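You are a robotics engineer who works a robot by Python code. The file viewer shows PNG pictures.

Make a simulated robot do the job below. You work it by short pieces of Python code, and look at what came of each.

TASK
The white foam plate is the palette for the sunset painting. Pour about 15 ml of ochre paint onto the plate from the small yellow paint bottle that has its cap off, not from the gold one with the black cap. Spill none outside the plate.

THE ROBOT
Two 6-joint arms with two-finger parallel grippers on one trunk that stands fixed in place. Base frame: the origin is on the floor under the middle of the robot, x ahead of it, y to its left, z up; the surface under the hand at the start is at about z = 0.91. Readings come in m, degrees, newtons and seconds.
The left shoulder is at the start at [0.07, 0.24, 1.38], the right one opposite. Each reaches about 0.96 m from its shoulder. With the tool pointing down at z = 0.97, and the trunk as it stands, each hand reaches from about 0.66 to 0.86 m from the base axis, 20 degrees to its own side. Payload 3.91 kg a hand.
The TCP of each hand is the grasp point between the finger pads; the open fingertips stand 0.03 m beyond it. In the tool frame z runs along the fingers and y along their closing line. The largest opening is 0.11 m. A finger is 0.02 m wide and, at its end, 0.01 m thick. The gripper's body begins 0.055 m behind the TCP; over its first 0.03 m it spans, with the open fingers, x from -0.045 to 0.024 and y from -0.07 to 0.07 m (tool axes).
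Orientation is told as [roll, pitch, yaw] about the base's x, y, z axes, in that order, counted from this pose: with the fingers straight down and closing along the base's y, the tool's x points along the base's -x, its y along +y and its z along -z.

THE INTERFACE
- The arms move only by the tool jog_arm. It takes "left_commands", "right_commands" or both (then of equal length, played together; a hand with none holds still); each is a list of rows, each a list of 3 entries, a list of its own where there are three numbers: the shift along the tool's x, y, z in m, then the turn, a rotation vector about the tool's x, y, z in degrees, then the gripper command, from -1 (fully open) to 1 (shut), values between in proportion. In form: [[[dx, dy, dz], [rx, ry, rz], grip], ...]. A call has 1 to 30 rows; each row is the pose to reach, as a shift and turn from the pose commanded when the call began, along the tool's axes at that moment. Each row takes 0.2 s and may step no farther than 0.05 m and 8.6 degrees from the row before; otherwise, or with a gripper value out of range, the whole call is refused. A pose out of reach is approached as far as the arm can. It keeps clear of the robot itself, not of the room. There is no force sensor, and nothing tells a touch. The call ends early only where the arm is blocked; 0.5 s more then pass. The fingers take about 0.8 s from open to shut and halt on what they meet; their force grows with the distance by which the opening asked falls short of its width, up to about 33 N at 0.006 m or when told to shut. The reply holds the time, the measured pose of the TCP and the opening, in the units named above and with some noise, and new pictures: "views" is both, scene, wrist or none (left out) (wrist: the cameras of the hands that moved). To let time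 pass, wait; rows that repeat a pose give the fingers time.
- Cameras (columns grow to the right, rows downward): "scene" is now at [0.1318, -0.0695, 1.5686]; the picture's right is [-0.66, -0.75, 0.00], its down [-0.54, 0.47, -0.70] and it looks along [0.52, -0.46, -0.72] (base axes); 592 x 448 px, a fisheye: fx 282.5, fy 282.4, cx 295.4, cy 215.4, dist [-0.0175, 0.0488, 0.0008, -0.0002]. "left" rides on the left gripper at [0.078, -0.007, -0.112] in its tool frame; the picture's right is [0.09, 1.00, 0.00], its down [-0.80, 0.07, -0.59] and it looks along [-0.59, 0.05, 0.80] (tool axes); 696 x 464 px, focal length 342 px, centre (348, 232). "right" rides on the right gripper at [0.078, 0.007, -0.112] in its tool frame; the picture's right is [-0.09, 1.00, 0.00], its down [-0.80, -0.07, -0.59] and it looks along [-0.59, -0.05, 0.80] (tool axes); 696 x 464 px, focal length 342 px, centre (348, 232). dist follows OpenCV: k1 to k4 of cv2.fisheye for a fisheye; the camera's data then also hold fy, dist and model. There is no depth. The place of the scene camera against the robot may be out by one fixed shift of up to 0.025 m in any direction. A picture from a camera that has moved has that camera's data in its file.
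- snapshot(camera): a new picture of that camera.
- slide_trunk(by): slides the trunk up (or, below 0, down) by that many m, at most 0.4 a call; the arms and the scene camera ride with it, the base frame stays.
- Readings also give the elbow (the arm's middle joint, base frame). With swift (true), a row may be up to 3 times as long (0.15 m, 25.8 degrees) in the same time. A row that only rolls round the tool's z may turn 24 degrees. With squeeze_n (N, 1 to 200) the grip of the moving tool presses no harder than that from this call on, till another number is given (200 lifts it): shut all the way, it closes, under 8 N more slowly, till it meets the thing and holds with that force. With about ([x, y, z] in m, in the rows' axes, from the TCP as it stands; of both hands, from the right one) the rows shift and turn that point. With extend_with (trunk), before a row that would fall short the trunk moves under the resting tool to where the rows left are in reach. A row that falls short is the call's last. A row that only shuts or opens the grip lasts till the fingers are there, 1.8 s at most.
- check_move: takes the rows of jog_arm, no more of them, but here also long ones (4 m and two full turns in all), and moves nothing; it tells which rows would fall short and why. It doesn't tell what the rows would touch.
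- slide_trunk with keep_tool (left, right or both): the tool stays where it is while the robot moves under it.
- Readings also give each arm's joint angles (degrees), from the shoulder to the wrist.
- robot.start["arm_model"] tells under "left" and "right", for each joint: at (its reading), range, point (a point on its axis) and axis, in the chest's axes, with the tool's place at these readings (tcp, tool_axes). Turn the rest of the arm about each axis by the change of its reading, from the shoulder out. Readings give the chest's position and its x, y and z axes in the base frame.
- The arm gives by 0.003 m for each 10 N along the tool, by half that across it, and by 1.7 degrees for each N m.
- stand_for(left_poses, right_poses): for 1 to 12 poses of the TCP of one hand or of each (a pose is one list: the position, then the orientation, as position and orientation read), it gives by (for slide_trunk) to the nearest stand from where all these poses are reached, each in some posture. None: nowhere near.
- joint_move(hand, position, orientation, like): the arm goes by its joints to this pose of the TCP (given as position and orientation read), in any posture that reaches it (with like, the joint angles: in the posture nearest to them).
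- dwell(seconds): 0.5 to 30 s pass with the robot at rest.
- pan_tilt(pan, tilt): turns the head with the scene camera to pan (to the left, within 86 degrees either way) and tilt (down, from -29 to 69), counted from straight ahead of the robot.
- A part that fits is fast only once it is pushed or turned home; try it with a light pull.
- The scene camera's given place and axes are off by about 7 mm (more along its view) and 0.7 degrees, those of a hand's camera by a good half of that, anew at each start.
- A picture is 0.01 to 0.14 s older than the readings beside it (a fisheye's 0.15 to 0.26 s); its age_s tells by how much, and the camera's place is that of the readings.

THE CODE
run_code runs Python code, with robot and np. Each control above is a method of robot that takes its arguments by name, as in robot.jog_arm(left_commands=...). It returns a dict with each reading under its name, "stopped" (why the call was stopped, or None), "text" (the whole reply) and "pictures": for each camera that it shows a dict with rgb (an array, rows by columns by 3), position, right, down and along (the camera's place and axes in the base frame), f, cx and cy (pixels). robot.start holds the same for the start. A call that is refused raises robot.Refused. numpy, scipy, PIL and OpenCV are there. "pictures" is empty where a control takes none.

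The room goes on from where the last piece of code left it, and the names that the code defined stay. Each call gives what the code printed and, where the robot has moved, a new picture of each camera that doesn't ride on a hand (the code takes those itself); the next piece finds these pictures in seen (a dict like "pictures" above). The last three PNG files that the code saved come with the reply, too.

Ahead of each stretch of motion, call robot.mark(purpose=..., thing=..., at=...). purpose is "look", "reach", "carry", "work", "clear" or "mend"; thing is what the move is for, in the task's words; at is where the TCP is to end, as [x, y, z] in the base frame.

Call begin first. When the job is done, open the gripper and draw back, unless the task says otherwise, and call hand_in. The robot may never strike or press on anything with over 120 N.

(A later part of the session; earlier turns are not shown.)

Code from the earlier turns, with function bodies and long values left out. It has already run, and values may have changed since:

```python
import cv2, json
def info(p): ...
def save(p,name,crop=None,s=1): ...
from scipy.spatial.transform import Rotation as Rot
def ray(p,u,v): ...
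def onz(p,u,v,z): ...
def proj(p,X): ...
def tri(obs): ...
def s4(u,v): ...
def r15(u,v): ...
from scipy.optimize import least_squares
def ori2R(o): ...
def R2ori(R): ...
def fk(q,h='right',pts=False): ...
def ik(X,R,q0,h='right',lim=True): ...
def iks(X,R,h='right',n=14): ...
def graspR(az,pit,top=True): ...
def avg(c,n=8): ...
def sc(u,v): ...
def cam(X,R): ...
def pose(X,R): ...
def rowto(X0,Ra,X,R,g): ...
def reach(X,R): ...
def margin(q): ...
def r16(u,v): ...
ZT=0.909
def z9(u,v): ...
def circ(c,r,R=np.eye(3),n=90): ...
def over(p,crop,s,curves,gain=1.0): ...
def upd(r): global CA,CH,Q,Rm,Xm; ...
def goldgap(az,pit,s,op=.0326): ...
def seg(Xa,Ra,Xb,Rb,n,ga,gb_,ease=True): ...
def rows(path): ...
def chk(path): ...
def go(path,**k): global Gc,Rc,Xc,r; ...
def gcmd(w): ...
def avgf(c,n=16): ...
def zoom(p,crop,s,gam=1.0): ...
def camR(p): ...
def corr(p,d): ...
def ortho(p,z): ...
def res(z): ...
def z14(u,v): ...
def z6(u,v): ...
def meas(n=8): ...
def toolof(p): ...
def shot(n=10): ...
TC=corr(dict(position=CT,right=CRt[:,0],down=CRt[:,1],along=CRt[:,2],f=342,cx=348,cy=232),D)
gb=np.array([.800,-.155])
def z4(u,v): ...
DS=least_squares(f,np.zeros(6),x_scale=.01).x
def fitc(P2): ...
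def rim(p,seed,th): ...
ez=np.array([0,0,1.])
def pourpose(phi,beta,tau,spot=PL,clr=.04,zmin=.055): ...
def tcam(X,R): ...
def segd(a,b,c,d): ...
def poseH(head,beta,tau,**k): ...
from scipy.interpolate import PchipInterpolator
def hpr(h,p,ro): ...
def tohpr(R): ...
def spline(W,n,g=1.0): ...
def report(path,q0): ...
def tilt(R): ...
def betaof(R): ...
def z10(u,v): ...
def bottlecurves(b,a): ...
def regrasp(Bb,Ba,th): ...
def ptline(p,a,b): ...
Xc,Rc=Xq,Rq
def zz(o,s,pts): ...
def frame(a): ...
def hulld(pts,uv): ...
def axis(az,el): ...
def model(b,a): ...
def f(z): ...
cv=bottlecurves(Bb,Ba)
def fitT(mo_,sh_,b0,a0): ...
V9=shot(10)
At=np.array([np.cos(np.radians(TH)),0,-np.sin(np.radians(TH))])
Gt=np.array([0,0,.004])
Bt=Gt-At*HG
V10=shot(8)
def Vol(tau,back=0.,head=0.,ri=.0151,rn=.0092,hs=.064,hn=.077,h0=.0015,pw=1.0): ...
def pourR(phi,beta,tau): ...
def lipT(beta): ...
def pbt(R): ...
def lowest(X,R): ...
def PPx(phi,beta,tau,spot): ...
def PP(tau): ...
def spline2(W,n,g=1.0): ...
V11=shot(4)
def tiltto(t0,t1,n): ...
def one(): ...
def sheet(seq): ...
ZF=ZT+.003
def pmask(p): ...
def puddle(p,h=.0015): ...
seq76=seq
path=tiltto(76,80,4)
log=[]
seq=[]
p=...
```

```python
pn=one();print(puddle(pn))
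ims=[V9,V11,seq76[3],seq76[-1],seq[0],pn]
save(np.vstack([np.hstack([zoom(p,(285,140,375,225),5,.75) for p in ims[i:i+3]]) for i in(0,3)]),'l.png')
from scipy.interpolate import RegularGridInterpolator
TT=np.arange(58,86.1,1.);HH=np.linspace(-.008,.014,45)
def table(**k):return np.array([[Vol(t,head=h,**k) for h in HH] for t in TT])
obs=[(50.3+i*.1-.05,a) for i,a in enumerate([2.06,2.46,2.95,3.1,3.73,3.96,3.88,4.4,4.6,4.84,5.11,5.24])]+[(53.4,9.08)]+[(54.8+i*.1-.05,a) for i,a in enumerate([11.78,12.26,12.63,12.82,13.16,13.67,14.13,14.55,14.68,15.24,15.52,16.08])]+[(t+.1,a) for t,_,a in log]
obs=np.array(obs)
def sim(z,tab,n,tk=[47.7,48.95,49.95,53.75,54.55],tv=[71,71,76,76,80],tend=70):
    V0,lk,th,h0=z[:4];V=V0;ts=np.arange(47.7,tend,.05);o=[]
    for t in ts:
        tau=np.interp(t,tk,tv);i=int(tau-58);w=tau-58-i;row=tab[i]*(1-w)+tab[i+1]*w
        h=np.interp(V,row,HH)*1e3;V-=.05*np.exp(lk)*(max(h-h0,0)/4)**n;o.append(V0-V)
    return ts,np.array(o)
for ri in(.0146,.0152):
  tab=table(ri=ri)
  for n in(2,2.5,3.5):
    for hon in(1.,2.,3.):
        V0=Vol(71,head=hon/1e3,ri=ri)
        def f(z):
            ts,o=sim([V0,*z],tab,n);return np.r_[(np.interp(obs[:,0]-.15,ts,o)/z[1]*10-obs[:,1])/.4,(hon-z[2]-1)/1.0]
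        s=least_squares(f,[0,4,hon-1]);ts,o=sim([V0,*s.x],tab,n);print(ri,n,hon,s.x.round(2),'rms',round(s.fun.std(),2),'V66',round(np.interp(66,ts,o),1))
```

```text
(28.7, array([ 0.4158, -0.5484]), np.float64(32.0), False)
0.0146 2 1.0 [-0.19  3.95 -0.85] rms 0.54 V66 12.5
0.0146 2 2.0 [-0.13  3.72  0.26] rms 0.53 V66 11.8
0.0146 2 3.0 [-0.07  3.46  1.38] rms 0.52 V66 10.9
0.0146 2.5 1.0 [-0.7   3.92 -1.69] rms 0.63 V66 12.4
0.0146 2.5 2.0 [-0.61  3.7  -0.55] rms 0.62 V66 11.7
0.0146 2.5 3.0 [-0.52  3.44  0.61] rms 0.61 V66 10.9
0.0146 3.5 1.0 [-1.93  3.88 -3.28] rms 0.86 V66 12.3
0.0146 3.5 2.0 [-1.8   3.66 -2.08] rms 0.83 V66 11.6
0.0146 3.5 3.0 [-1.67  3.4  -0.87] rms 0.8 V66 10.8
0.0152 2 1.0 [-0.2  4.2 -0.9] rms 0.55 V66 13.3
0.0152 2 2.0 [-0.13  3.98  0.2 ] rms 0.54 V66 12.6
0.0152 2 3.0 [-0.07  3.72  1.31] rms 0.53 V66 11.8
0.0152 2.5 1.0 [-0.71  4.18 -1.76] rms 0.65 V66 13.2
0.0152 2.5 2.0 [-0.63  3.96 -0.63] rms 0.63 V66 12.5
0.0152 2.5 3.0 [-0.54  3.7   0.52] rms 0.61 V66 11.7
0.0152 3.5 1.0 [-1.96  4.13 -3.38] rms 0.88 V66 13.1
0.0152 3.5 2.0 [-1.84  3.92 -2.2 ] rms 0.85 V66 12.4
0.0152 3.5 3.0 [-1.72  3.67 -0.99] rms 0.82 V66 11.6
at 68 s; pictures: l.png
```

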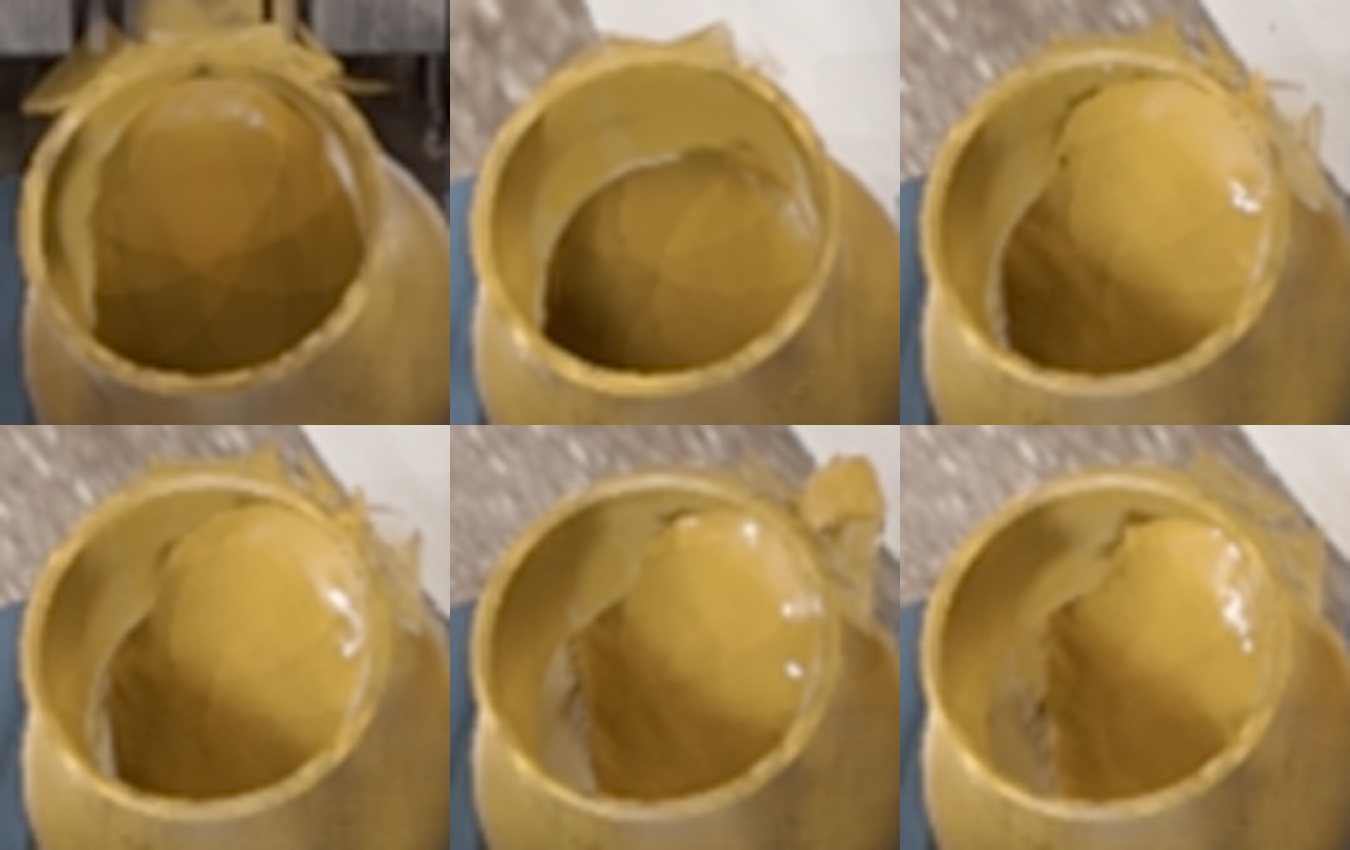

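```python
mo9=zz((285,140),5,[(24,230),(45,140),(110,75),(205,52),(310,85),(378,170),(375,270),(310,355),(200,393),(95,360),(40,300)])
sh9=zz((220,60),4,[(281,590),(293,675),(345,745),(400,793),(445,830),(520,848),(585,825),(628,760),(638,660),(640,580)])
bT,aT,sz,fun=fitT(mo9,sh9,Bt,At);print(bT-Bt,aT-At,sz,np.degrees(np.arccos(aT@At)))
def contact(R,head,ri=.0151,rn=.0093,hs=.064,hn=.077):
    g=R.T@-ez;tau=np.arccos(-g@aT);e1=g+aT*np.cos(tau);e1/=np.linalg.norm(e1);e2=np.cross(aT,e1)
    h=np.linspace(.002,.09,200);u=np.clip((h-hs)/(hn-hs),0,1);rr=rn+(ri-rn)*(.5+.5*np.cos(np.pi*u))
    d=rn-head/np.sin(tau)-(.09-h)/np.tan(tau);ok=np.abs(d)<rr;w=np.sqrt(np.maximum(rr**2-d**2,0))
    return [(bT+h[:,None]*aT+d[:,None]*e1+sg*w[:,None]*e2)[ok] for sg in(-1,1)],np.degrees(tau)
cols=[(255,0,0),(0,255,0),(0,120,255)]
def lev(p,heads):
    q=dict(TC);q['rgb']=255*(np.float32(p['rgb'])/255)**.7
    cv=[(circ(bT+aT*h,.0093,frame(aT)),(255,255,255)) for h in(.09,.077)]
    for hd,c in zip(heads,cols):cv+=[(x,c) for x in contact(p['R'],hd)[0]]
    return over(q,(285,140,375,225),7,cv)
pn=shot(3);print(puddle(pn))
save(np.vstack([np.hstack([lev(V9,(0,.002,.004)),lev(V11,(-.006,-.004,-.002))]),np.hstack([lev(seq76[-1],(.002,.004,.006)),lev(pn,(0,.002,.004))])]),'l.png')
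print([round(contact(p['R'],0)[1],1) for p in(V9,V10,V11,seq76[-1],pn)])
for tau,hs_ in[(68.2,(0,2,4)),(59.7,(-6,-4,-2)),(76,(2,4,6)),(80,(0,2,4))]:print(tau,[round(Vol(tau,head=h/1e3),1) for h in hs_])
```

```text
[-0.0006 -0.0006  0.0007] [0.0058 0.0011 0.0065] [0.0158 0.064  0.0099] 0.5065486630769206
(28.77, array([ 0.4162, -0.548 ]), np.float64(32.1), False)
[np.float64(68.7), np.float64(60.4), np.float64(60.1), np.float64(76.3), np.float64(80.4)]
68.2 [np.float64(43.1), np.float64(45.8), np.float64(48.1)]
59.7 [np.float64(42.0), np.float64(44.2), np.float64(46.2)]
76 [np.float64(37.5), np.float64(41.5), np.float64(44.9)]
80 [np.float64(25.5), np.float64(30.1), np.float64(34.8)]
at 71 s; pictures: l.png
```

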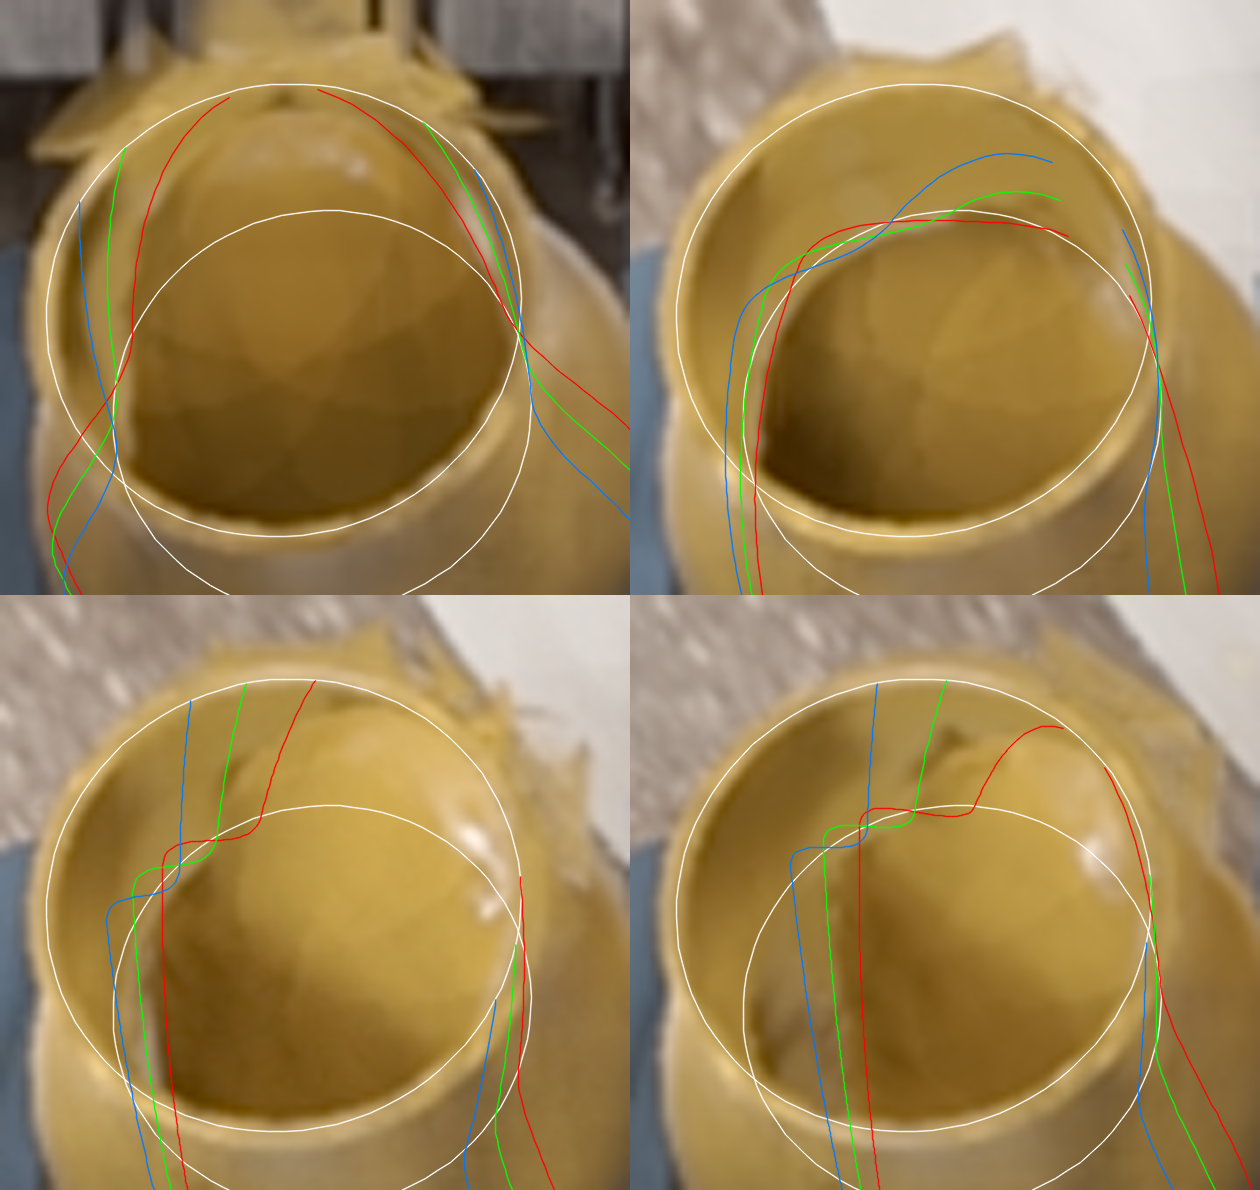

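```python
path=tiltto(80,82,2)
robot.mark(purpose='work',thing='ochre paint onto the white foam plate',at=[float(v) for v in path[-1][0]])
go(path)
for i in range(16):
    p=one();a=puddle(p);print(a[2],end=' ')
    if a[2]>=34.1:break
    rr=robot.dwell(seconds=.5)
plast=p;print('t',rr['time_s'])
path=[(*PP(t),1.0) for t in(78,72,66,61,57,54,52)]
robot.mark(purpose='work',thing='ochre paint onto the white foam plate: raise the mouth to stop',at=[float(v) for v in path[-1][0]])
go(path);seq=[one() for i in range(6)];print([puddle(p) for p in seq])
save(sheet(seq),'l.png');save(zoom(seq[-1],(0,0,696,464),2,.9),'r.png');save(lev(plast,(0,.002,.004)),'s.png')
```

```text
t 71.5 stopped None pos [ 0.4449 -0.5387  0.983 ] err [-0.0005 -0.0003  0.0001] rot err [ 0.04  0.33 -0.  ] gap 0.0304 q [-24.1  44.3   0.  110.5 -11.8 -50.9   4.2]
32.2 32.3 32.3 32.3 32.3 32.3 32.3 32.3 32.3 32.3 32.3 32.3 32.3 32.3 32.3 32.3 t 79.7
t 81.5 stopped None pos [ 0.4417 -0.5392  0.9864] err [-0.0006 -0.0003 -0.0007] rot err [ 0.24 -0.07  0.2 ] gap 0.0303 q [-12.5  41.3   0.  110.2   4.2 -80.5 -28.1]
[(33.21, array([ 0.4133, -0.5496]), np.float64(32.7), True), (32.38, array([ 0.4136, -0.5495]), np.float64(32.3), True), (32.37, array([ 0.4134, -0.5497]), np.float64(32.3), True), (31.71, array([ 0.4137, -0.5496]), np.float64(32.0), True), (32.27, array([ 0.4135, -0.5496]), np.float64(32.2), True), (31.68, array([ 0.4135, -0.5495]), np.float64(32.0), True)]
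at 82 s; pictures: scene, l.png, r.png, s.png
```

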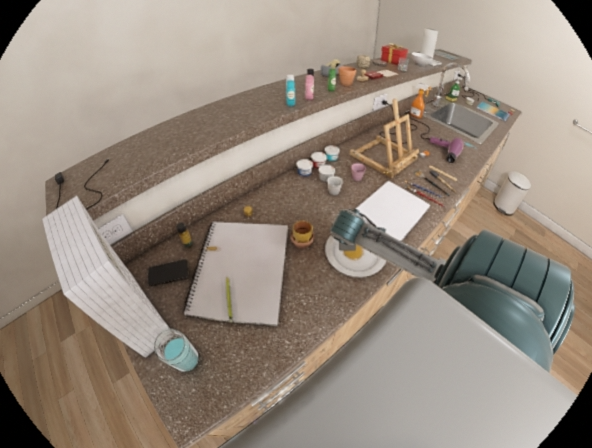

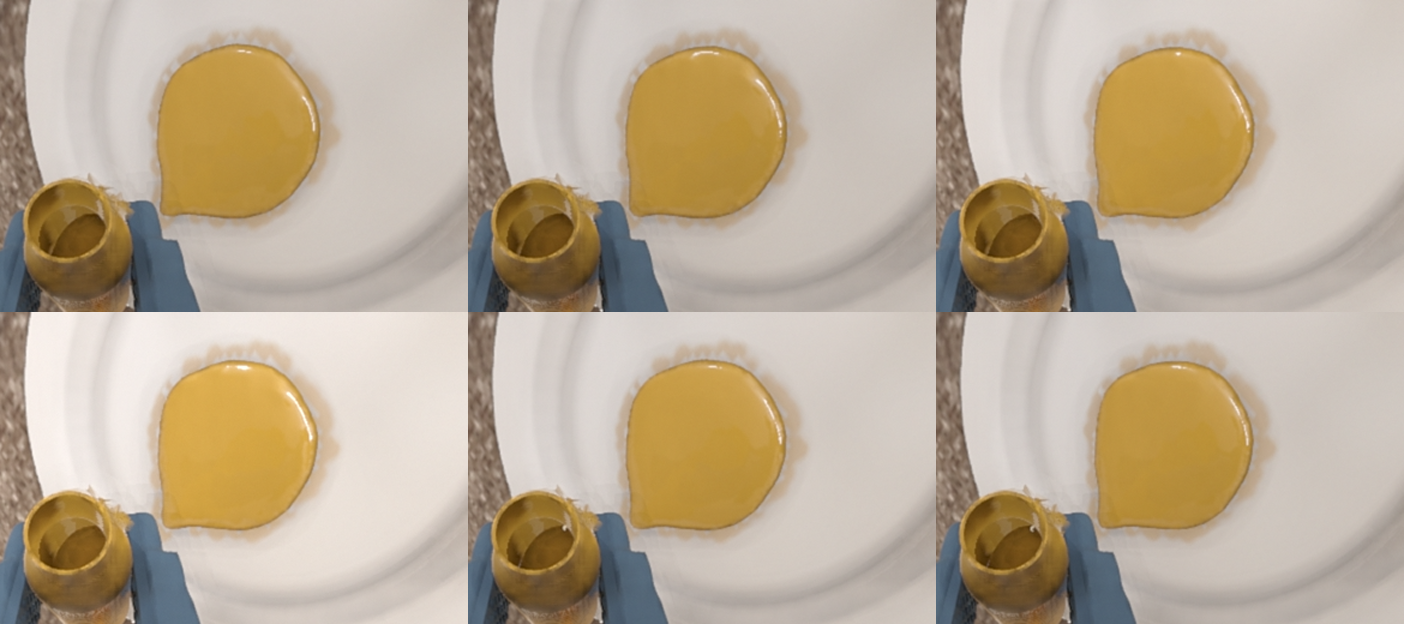

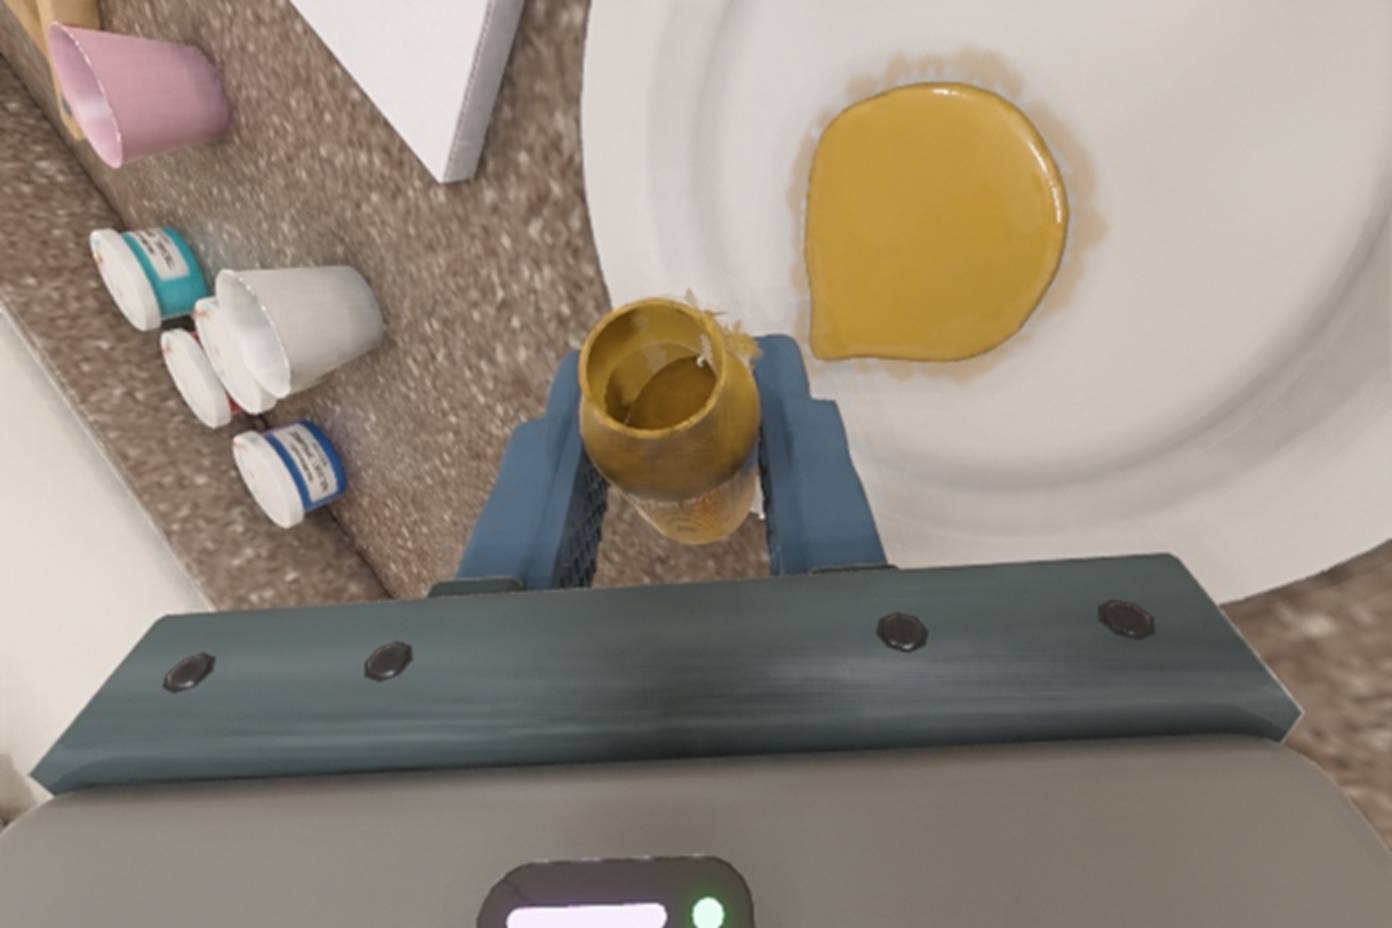

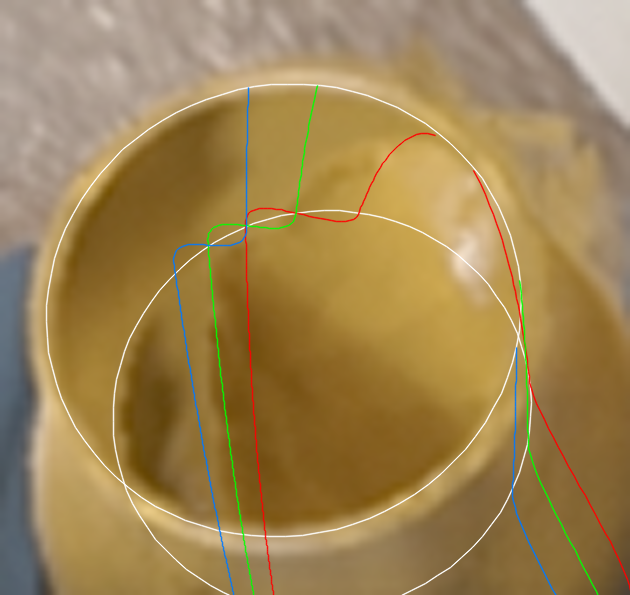

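```python
from scipy.optimize import brentq
V12=shot(12);print(puddle(V12));tau=contact(V12['R'],0)[1];print(tau)
def headfor(tau,V,**k):return brentq(lambda h:Vol(tau,head=h,**k)-V,-.08,.03)
a=lev(V12,[headfor(tau,V) for V in(25,28,31)]);b=zoom(V12,(285,140,375,225),7,.6)
c=lev(V10,[headfor(60.4,V) for V in(40,42,44)]);d=zoom(V10,(285,140,375,225),7,.6)
save(np.vstack([np.hstack([a,b]),np.hstack([c,d])]),'l.png');save(zoom(V12,(385,15,565,200),6,.9),'r.png')
```

```text
(33.54, array([ 0.4133, -0.5496]), np.float64(32.9), True)
52.46034981980661
at 84 s; pictures: l.png, r.png
```

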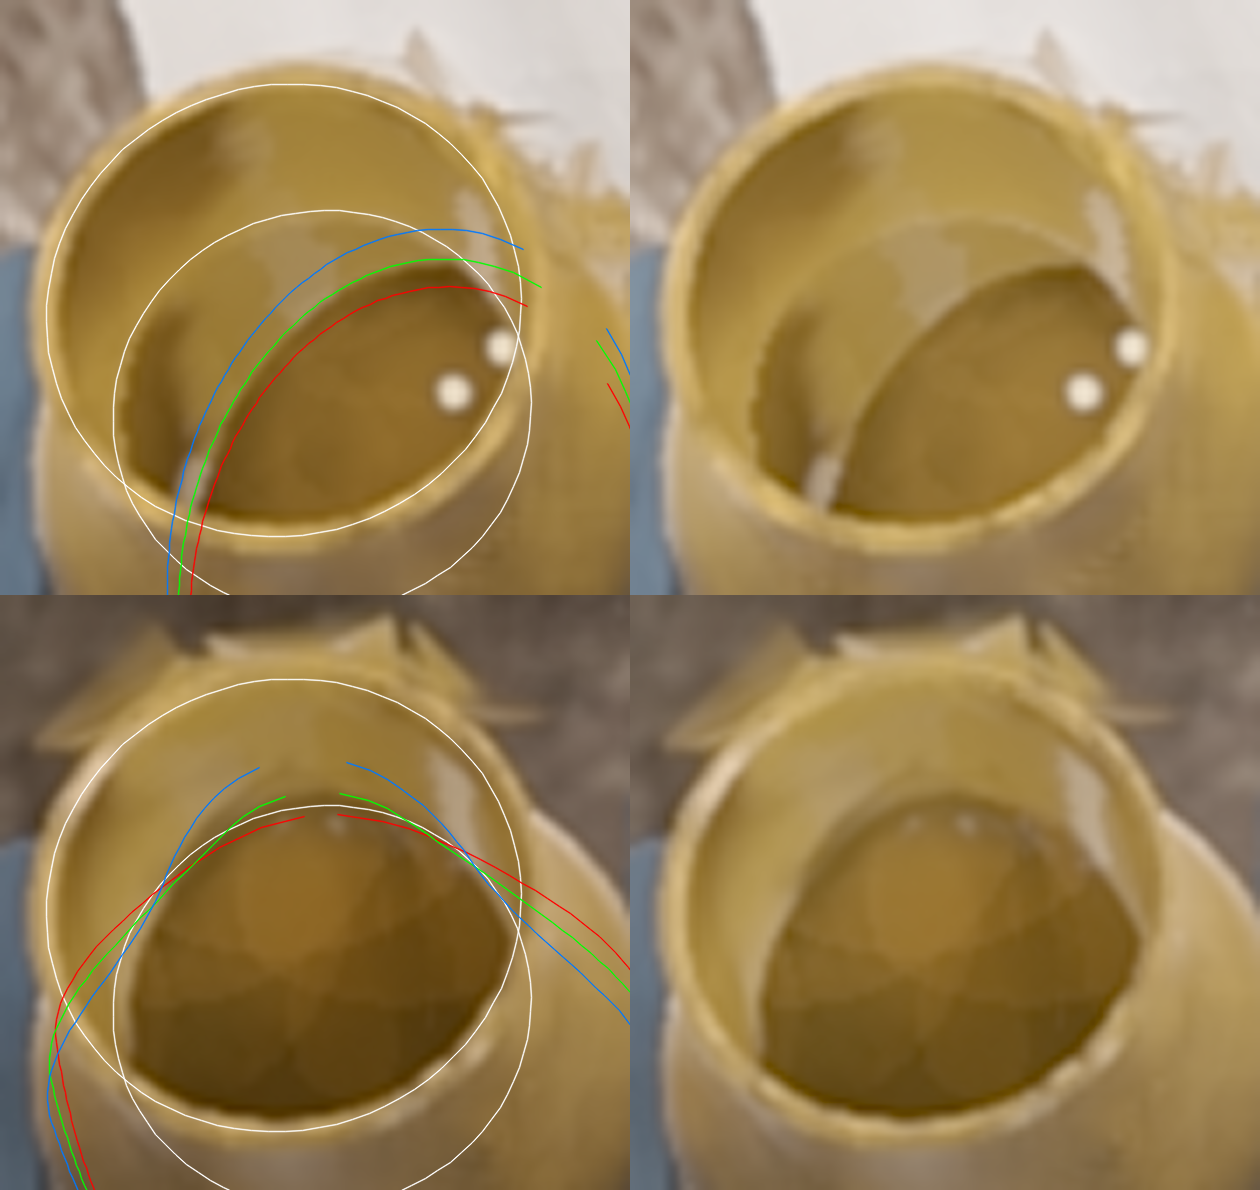

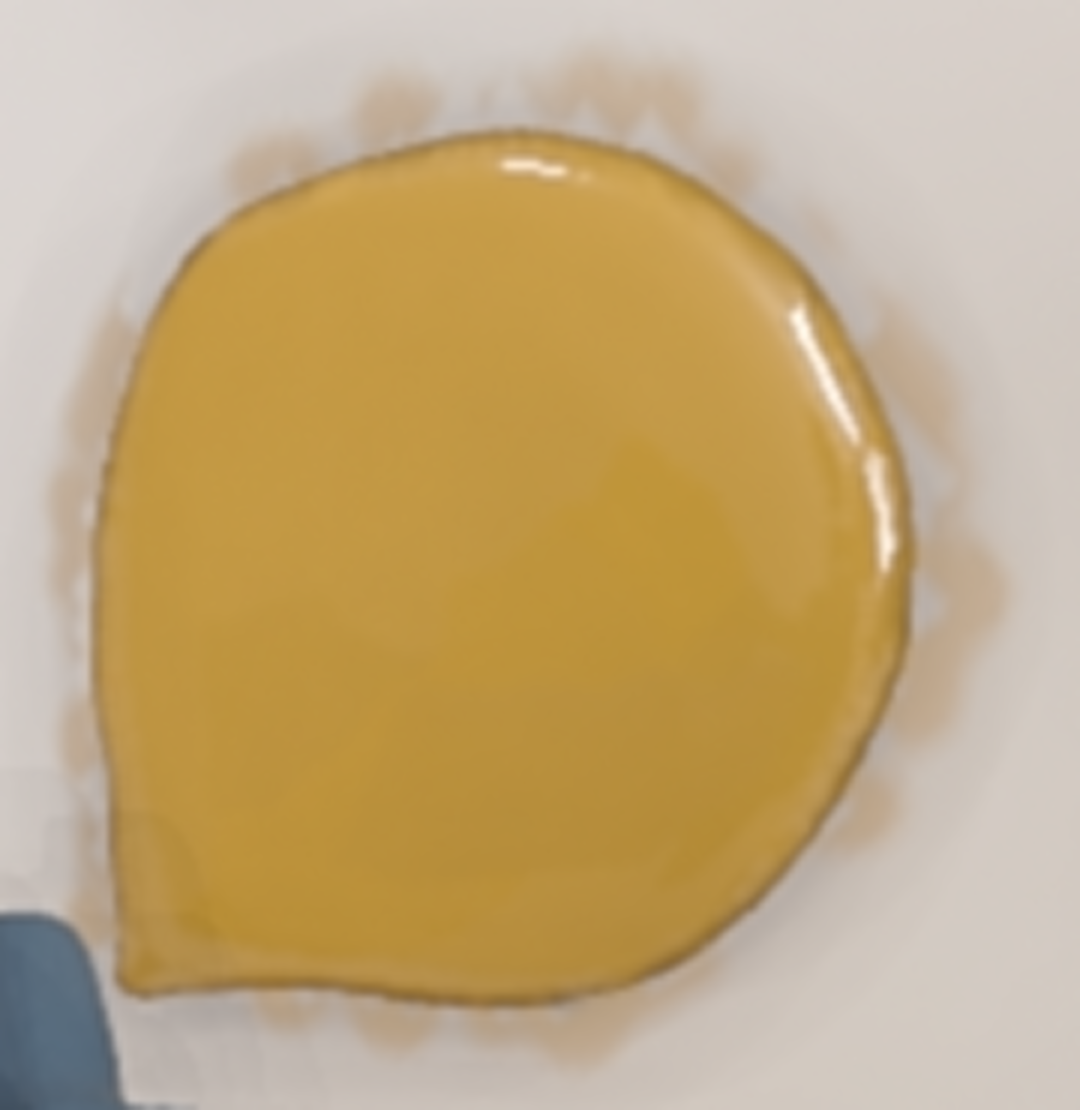

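```python
print(tohpr(Rc),Xc+Rc@Gt)
THu=np.degrees(np.arctan2(-aT[2],aT[0]));HB=-(bT-Gt)@aT;print(THu,HB)
PUT=np.array([.7545,-.1475]);AZ=-7
Gdown=np.r_[PUT,ZT+HB]
WB=[[*(Xc+Rc@Gt),*tohpr(Rc)],[.45,-.532,1.04,-33,48,68],[.51,-.445,1.085,-25,44,24],[.63,-.31,1.08,-16,42.5,3],[.735,-.185,1.025,-9,THu,0],[*(Gdown+[0,0,.015]),AZ,THu,0]]
back=spline(WB,30);t=chk(back);print(t)
qq=Q;mm=[];Xp,Rp=Xc,Rc
for X,R,g in back:
    qq,e=ik(X,R,qq);b=X+R@Bt;mm.append((margin(qq),qq[4],qq[5],qq[6],e,lowest(X,R),np.linalg.norm(b[:2]-[.549,-.455]),tilt(R),np.linalg.norm(X-Xp),np.degrees(Rot.from_matrix(R@Rp.T).magnitude())));Xp,Rp=X,R
print(np.array(mm).round(3))
```

```text
(np.float64(-57.72492431179927), np.float64(52.03421745043863), np.float64(78.88505164363323)) [ 0.4436 -0.541   0.9839]
41.49771074566773 0.04692554256932674
every row is in reach
[[  53.831    4.486  -79.634  -29.753    0.       0.947    0.105   51.926    0.004    2.126]
 [  55.435    5.667  -78.053  -31.13     0.       0.952    0.104   51.766    0.005    3.111]
 [  57.563    7.174  -75.937  -32.898    0.       0.959    0.102   51.471    0.007    4.045]
 [  60.186    8.916  -73.322  -34.987    0.       0.967    0.101   50.989    0.008    4.861]
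 [  63.192   10.729  -70.338  -37.301    0.       0.975    0.098   50.27     0.009    5.456]
 [  66.339   12.378  -67.28   -39.741    0.       0.984    0.096   49.274    0.009    5.704]
 [  69.175   13.59   -64.677  -42.265    0.       0.992    0.094   47.974    0.009    5.465]
 [  71.02    14.145  -63.287  -45.066    0.       0.999    0.091   46.337    0.009    4.74 ]
 [  71.647   14.343  -63.099  -49.758    0.       1.006    0.087   43.849    0.01     5.379]
 [  70.904   14.347  -63.994  -56.973    0.       1.013    0.08    40.381    0.013    6.491]
 [  68.679   14.084  -65.872  -66.509    0.       1.02     0.072   36.084    0.015    7.37 ]
 [  65.096   13.398  -68.435  -77.768    0.       1.026    0.062   31.219    0.018    7.908]
 [  60.468   12.164  -71.214  -89.905    0.       1.032    0.052   26.147    0.02     8.023]
 [  55.212   10.415  -73.664 -102.001    0.       1.035    0.043   21.306    0.021    7.661]
 [  49.751    8.368  -75.296 -113.201    0.       1.036    0.04    17.161    0.022    6.823]
 [  42.944    5.621  -76.618 -125.295    0.       1.036    0.047   13.177    0.03     6.831]
 [  35.178    2.069  -77.39  -137.837    0.       1.036    0.071    9.205    0.038    6.95 ]
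 [  27.785   -1.707  -77.146 -148.809    0.       1.035    0.106    5.754    0.042    6.266]
 [  21.534   -5.16   -76.019 -156.986    0.       1.034    0.142    3.273    0.041    4.869]
 [  16.681   -7.999  -74.406 -161.904    0.       1.033    0.176    2.067    0.036    2.993]
 [  12.639  -10.525  -71.966 -165.098    0.       1.028    0.21     1.347    0.035    2.254]
 [   9.314  -12.748  -68.875 -167.201    0.       1.019    0.242    0.79     0.034    1.981]
 [   6.718  -14.621  -65.571 -168.358    0.       1.008    0.272    0.476    0.032    1.673]
 [   4.752  -16.174  -62.379 -168.792    0.       0.997    0.298    0.442    0.028    1.351]
 [   3.285  -17.45   -59.518 -168.74     0.       0.985    0.319    0.493    0.024    1.042]
 [   2.311  -18.493  -57.002 -168.384    0.       0.973    0.335    0.502    0.02     0.775]
 [   1.724  -19.412  -54.332 -167.735    0.       0.959    0.348    0.502    0.019    0.606]
 [   1.349  -20.232  -51.83  -166.968    0.       0.945    0.358    0.502    0.017    0.471]
 [   1.114  -20.922  -49.79  -166.245    0.       0.933    0.365    0.502    0.014    0.349]
 [   0.971  -21.435  -48.358 -165.688    0.       0.925    0.37     0.502    0.01     0.236]]
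at 84 s; pictures: scene
```

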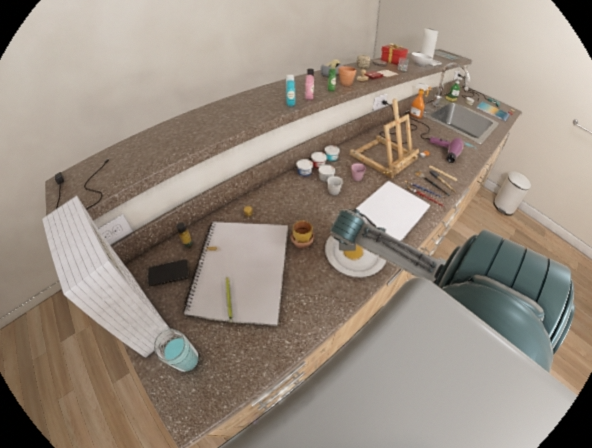

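```python
WB=[[*(Xc+Rc@Gt),*tohpr(Rc)],[.445,-.535,1.04,-42,48,42],[.505,-.445,1.085,-28,44,14],[.63,-.31,1.08,-17,42.5,1],[.735,-.185,1.025,-10,THu,0],[*(Gdown+[0,0,.015]),AZ,THu,0]]
back=spline(WB,30);t=chk(back);print(t)
qq=Q;mm=[];Xp,Rp=Xc,Rc
for X,R,g in back:
    qq,e=ik(X,R,qq);b=X+R@Bt;mm.append((margin(qq),qq[6],e,lowest(X,R),np.linalg.norm(b[:2]-[.549,-.455]),tilt(R),np.linalg.norm(X-Xp),np.degrees(Rot.from_matrix(R@Rp.T).magnitude()),fk(qq,pts=True)[2][3][2]));Xp,Rp=X,R
mm=np.array(mm);print(mm.min(0).round(3),mm.max(0).round(3))
assert 'short' not in t and all(l>1.0 or d>.08 for l,d in mm[:,3:5]) and mm[:,7].max()<8.5
robot.mark(purpose='carry',thing='small yellow paint bottle, back to its place',at=[float(v) for v in back[-1][0]])
go(back);V13=shot(8);print(V13['X']-Xc,contact(V13['R'],0)[1])
cv=[(circ([*PUT,ZT],.016),(255,0,0)),(circ([*gb,ZT+.098],.0145),(0,255,0)),(circ([*gb,ZT],.016),(0,255,0))]
save(over(V13,(0,0,696,464),2,cv,1.2),'r.png')
```

```text
every row is in reach
[   0.971 -167.624    0.       0.925    0.044    0.262    0.002    0.401    1.045] [ 67.099 -30.418   0.      1.037   0.37   51.212   0.04    8.797   1.211]
Traceback (most recent call last):
  File "code54", line 8, in <module>
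    assert 'short' not in t and all(l>1.0 or d>.08 for l,d in mm[:,3:5]) and mm[:,7].max()<8.5
           ^^^^^^^^^^^^^^^^^^^^^^^^^^^^^^^^^^^^^^^^^^^^^^^^^^^^^^^^^^^^^^^^^^^^^^^^^^^^^^^^^^^
AssertionError
at 84 s; pictures: scene
```

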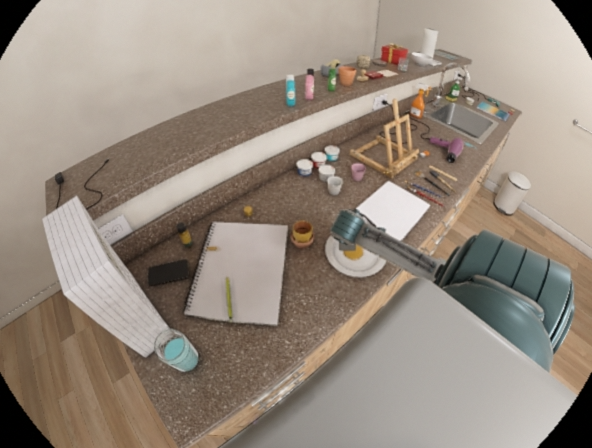

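```python
def spline3(W,n,g=1.0):
    W=np.array(W,float);Rs=[hpr(*w[3:]) for w in W]
    d=np.maximum(np.linalg.norm(np.diff(W[:,:3],axis=0),axis=1)/.04,np.array([np.degrees(Rot.from_matrix(a@b.T).magnitude()) for a,b in zip(Rs,Rs[1:])])/6.5)
    t=np.r_[0,np.cumsum(d)];t/=t[-1];f=PchipInterpolator(t,W);out=[]
    for i in range(1,n+1):
        s=i/n;s=.35*s+.65*(3*s*s-2*s**3);w=f(s);R=hpr(*w[3:]);out.append((w[:3]-R@Gt,R,g))
    return out
back=spline3(WB,30);t=chk(back);print(t)
qq=Q;mm=[];Xp,Rp=Xc,Rc
for X,R,g in back:
    qq,e=ik(X,R,qq);b=X+R@Bt;mm.append((margin(qq),qq[6],e,lowest(X,R),np.linalg.norm(b[:2]-[.549,-.455]),tilt(R),np.linalg.norm(X-Xp),np.degrees(Rot.from_matrix(R@Rp.T).magnitude()),fk(qq,pts=True)[2][3][2]));Xp,Rp=X,R
mm=np.array(mm);print(mm.min(0).round(3),mm.max(0).round(3))
assert 'short' not in t and all(l>1.0 or d>.08 for l,d in mm[:,3:5]) and mm[:,7].max()<8.5 and mm[:,6].max()<.049
robot.mark(purpose='carry',thing='small yellow paint bottle, back to its place',at=[float(v) for v in back[-1][0]])
go(back);V13=shot(8);print(V13['X']-Xc,contact(V13['R'],0)[1])
cv=[(circ([*PUT,ZT],.016),(255,0,0)),(circ([*gb,ZT+.098],.0145),(0,255,0)),(circ([*gb,ZT],.016),(0,255,0))]
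save(over(V13,(0,0,696,464),2,cv,1.2),'r.png')
```

```text
every row is in reach
[   0.971 -167.614    0.       0.925    0.043    0.267    0.002    0.599    1.045] [ 67.234 -30.611   0.      1.037   0.37   51.117   0.045   7.277   1.212]
t 91.4 stopped None pos [ 0.7499 -0.1461  0.9744] err [-0.0016  0.001   0.0008] rot err [0.14 0.09 0.25] gap 0.0303 q [  23.2  -11.9    0.    73.1  -21.1  -48.9 -166.3]
[-0.001   0.0027 -0.0008] 0.1856504042955822
at 92 s; pictures: scene, r.png
```

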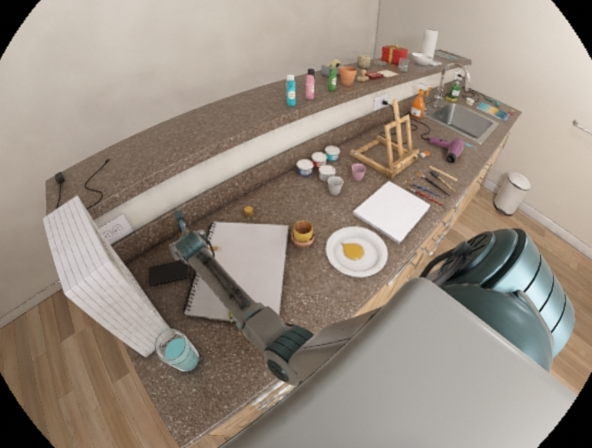

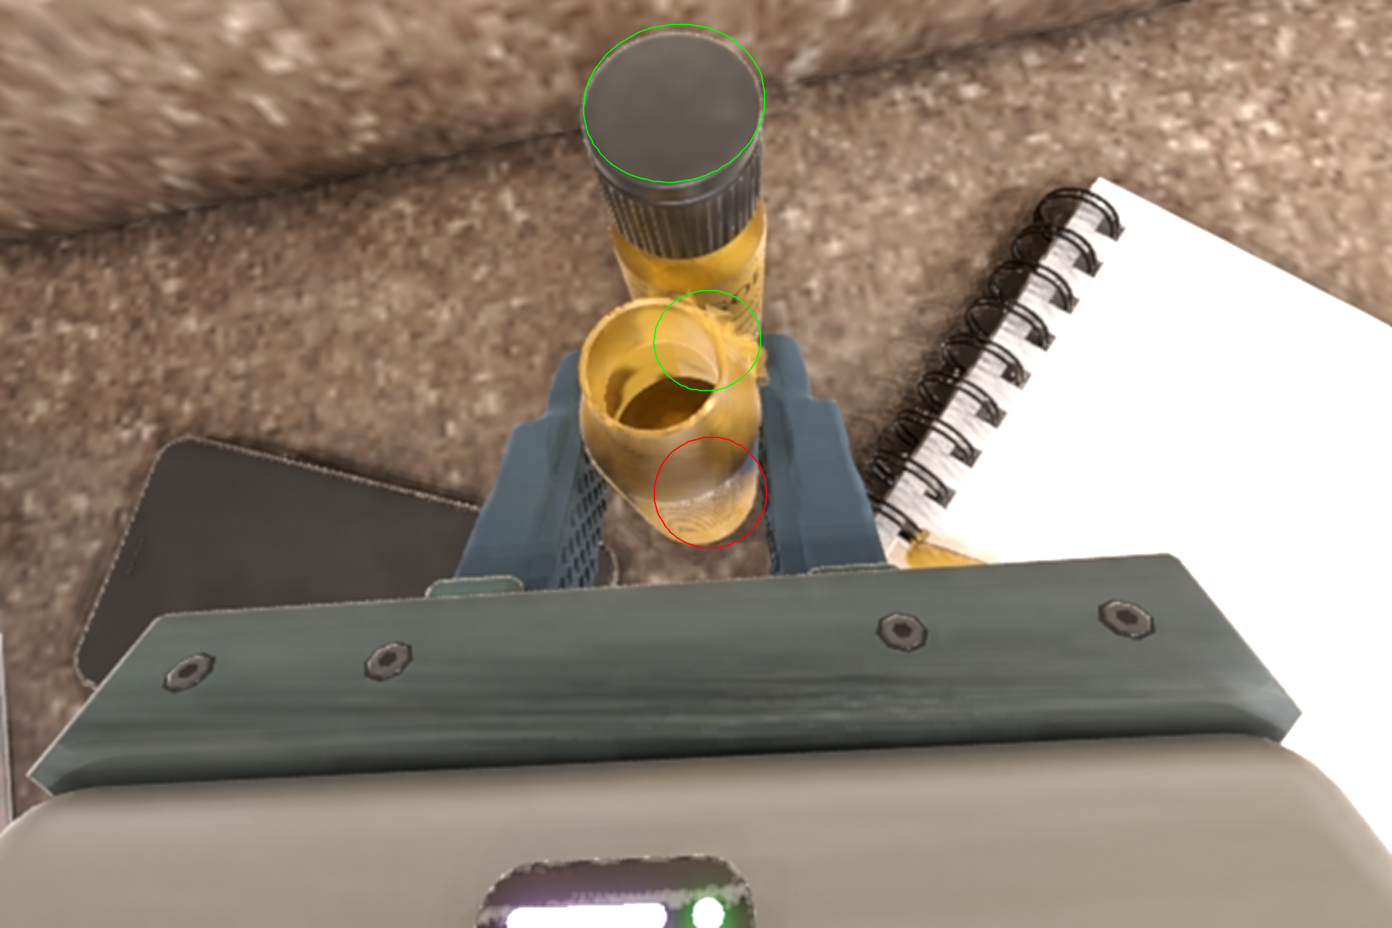

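```python
save(lev(V13,[-(.09-(.0015+V*1e-6/(np.pi*.0151**2))) for V in(25,28,31)]) if False else zoom(V13,(285,140,375,225),7,.8),'s.png')
Xd=Gdown+[.001,-.001,-.0008]-Rc@Gt
path=seg(Xc,Rc,Xd,Rc,4,1,1)+[(Xd,Rc,1.0)]
robot.mark(purpose='carry',thing='small yellow paint bottle, back to its place',at=[float(v) for v in Xd])
go(path);Va=shot(4);print('base z',(Va['X']+Va['R']@bT)[2]-ZT)
robot.mark(purpose='clear',thing='small yellow paint bottle',at=[float(v) for v in Xd])
go([(Xd,Rc,gcmd(.048))]);V14=shot(6)
save(np.hstack([zoom(Va,(230,0,470,300),3,.9),zoom(V14,(230,0,470,300),3,.9)]),'r.png')
```

```text
t 92.8 stopped None pos [ 0.7527 -0.1472  0.9603] err [0.0002 0.0009 0.0025] rot err [ 0.16 -0.32  0.23] gap 0.0303 q [  23.5  -11.3    0.    70.7  -21.2  -46.5 -165.3]
base z 0.0022285396743183528
t 93.9 stopped None pos [ 0.7523 -0.1475  0.9588] err [-0.0002  0.0006  0.001 ] rot err [-0.38  0.15  0.05] gap 0.0484 q [  23.6  -11.4    0.    70.3  -21.7  -46.8 -165.3]
at 94 s; pictures: scene, s.png, r.png
```

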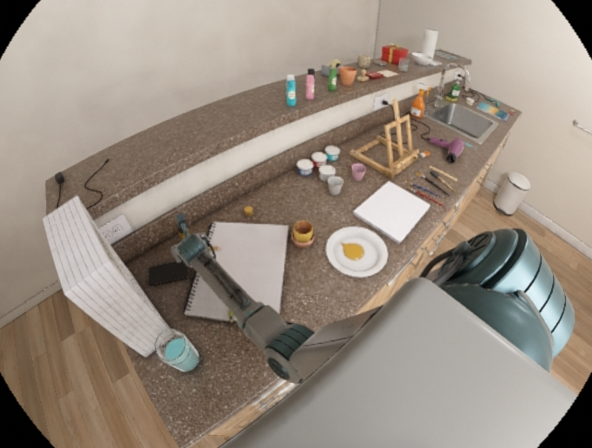

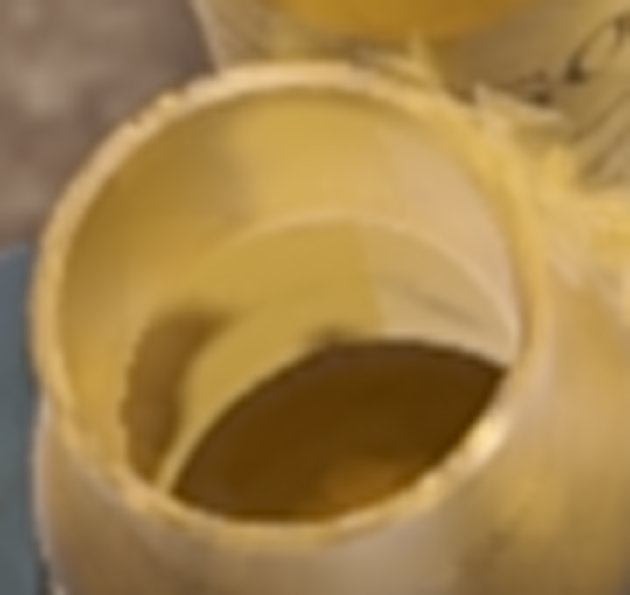

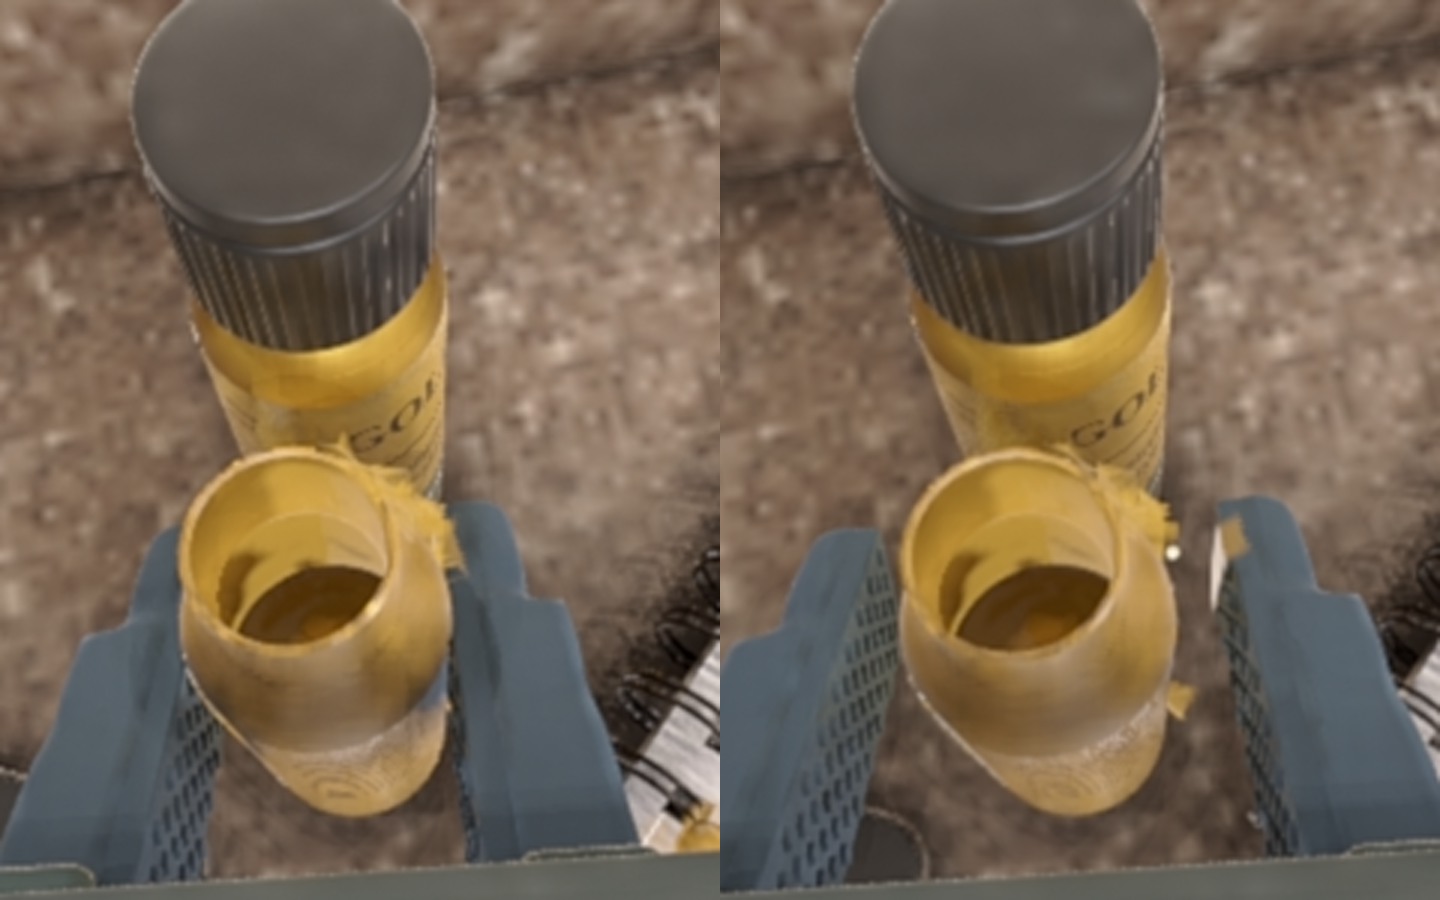

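```python
G1=Xc+Rc@Gt
WR=[[*G1,AZ,THu,0],[*(G1+[-.011,.0012,.04]),-7.5,46,0],[*(G1+[-.018,.001,.09]),-8.5,51,0],[.71,-.20,1.10,-13,51,0],[.67,-.27,1.14,-19,50,0]]
ret=spline3(WR,13)
ret=[(X,R,gcmd(.048) if (X+R@Gt)[2]<1.06 else -1.0) for X,R,g in ret];t=chk(ret);print(t)
qq=Q;mm=[]
for X,R,g in ret:
    qq,e=ik(X,R,qq);mm.append((margin(qq),qq[6],e,*(X+.03*R[:,2])))
print(np.array(mm).round(3));assert 'short' not in t and min(m[0] for m in mm)>.2
robot.mark(purpose='clear',thing='small yellow paint bottle',at=[float(v) for v in ret[-1][0]])
go(ret);V15=shot(8);S6=corr(avgf('scene',8),DS)
save(zoom(V15,(0,0,696,464),2,.9),'r.png');save(zoom(S6,(130,170,420,350),4.5,.9),'s.png')
```

```text
every row is in reach
[[   1.226 -165.736    0.       0.771   -0.15     0.947]
 [   0.86  -166.927    0.       0.767   -0.15     0.961]
 [   0.56  -168.067    0.       0.762   -0.15     0.979]
 [   0.54  -169.046    0.       0.758   -0.15     1.002]
 [   0.554 -169.567    0.       0.754   -0.15     1.025]
 [   0.752 -169.749    0.       0.747   -0.159    1.045]
 [   2.206 -169.634    0.       0.737   -0.18     1.063]
 [   4.027 -169.198    0.       0.727   -0.202    1.079]
 [   5.629 -168.609    0.       0.717   -0.221    1.092]
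 [   7.296 -167.866    0.       0.707   -0.238    1.103]
 [   8.954 -167.042    0.       0.698   -0.254    1.111]
 [  10.385 -166.256    0.       0.691   -0.267    1.117]
 [  11.398 -165.663    0.       0.686   -0.275    1.12 ]]
t 97.2 stopped None pos [ 0.6665 -0.27    1.1448] err [-0.0011 -0.0008  0.0017] rot err [-0.29  0.1  -0.06] gap 0.1095 q [  24.6   -1.8    0.   105.2  -13.9  -91.  -166.1]
at 97 s; pictures: scene, r.png, s.png
```

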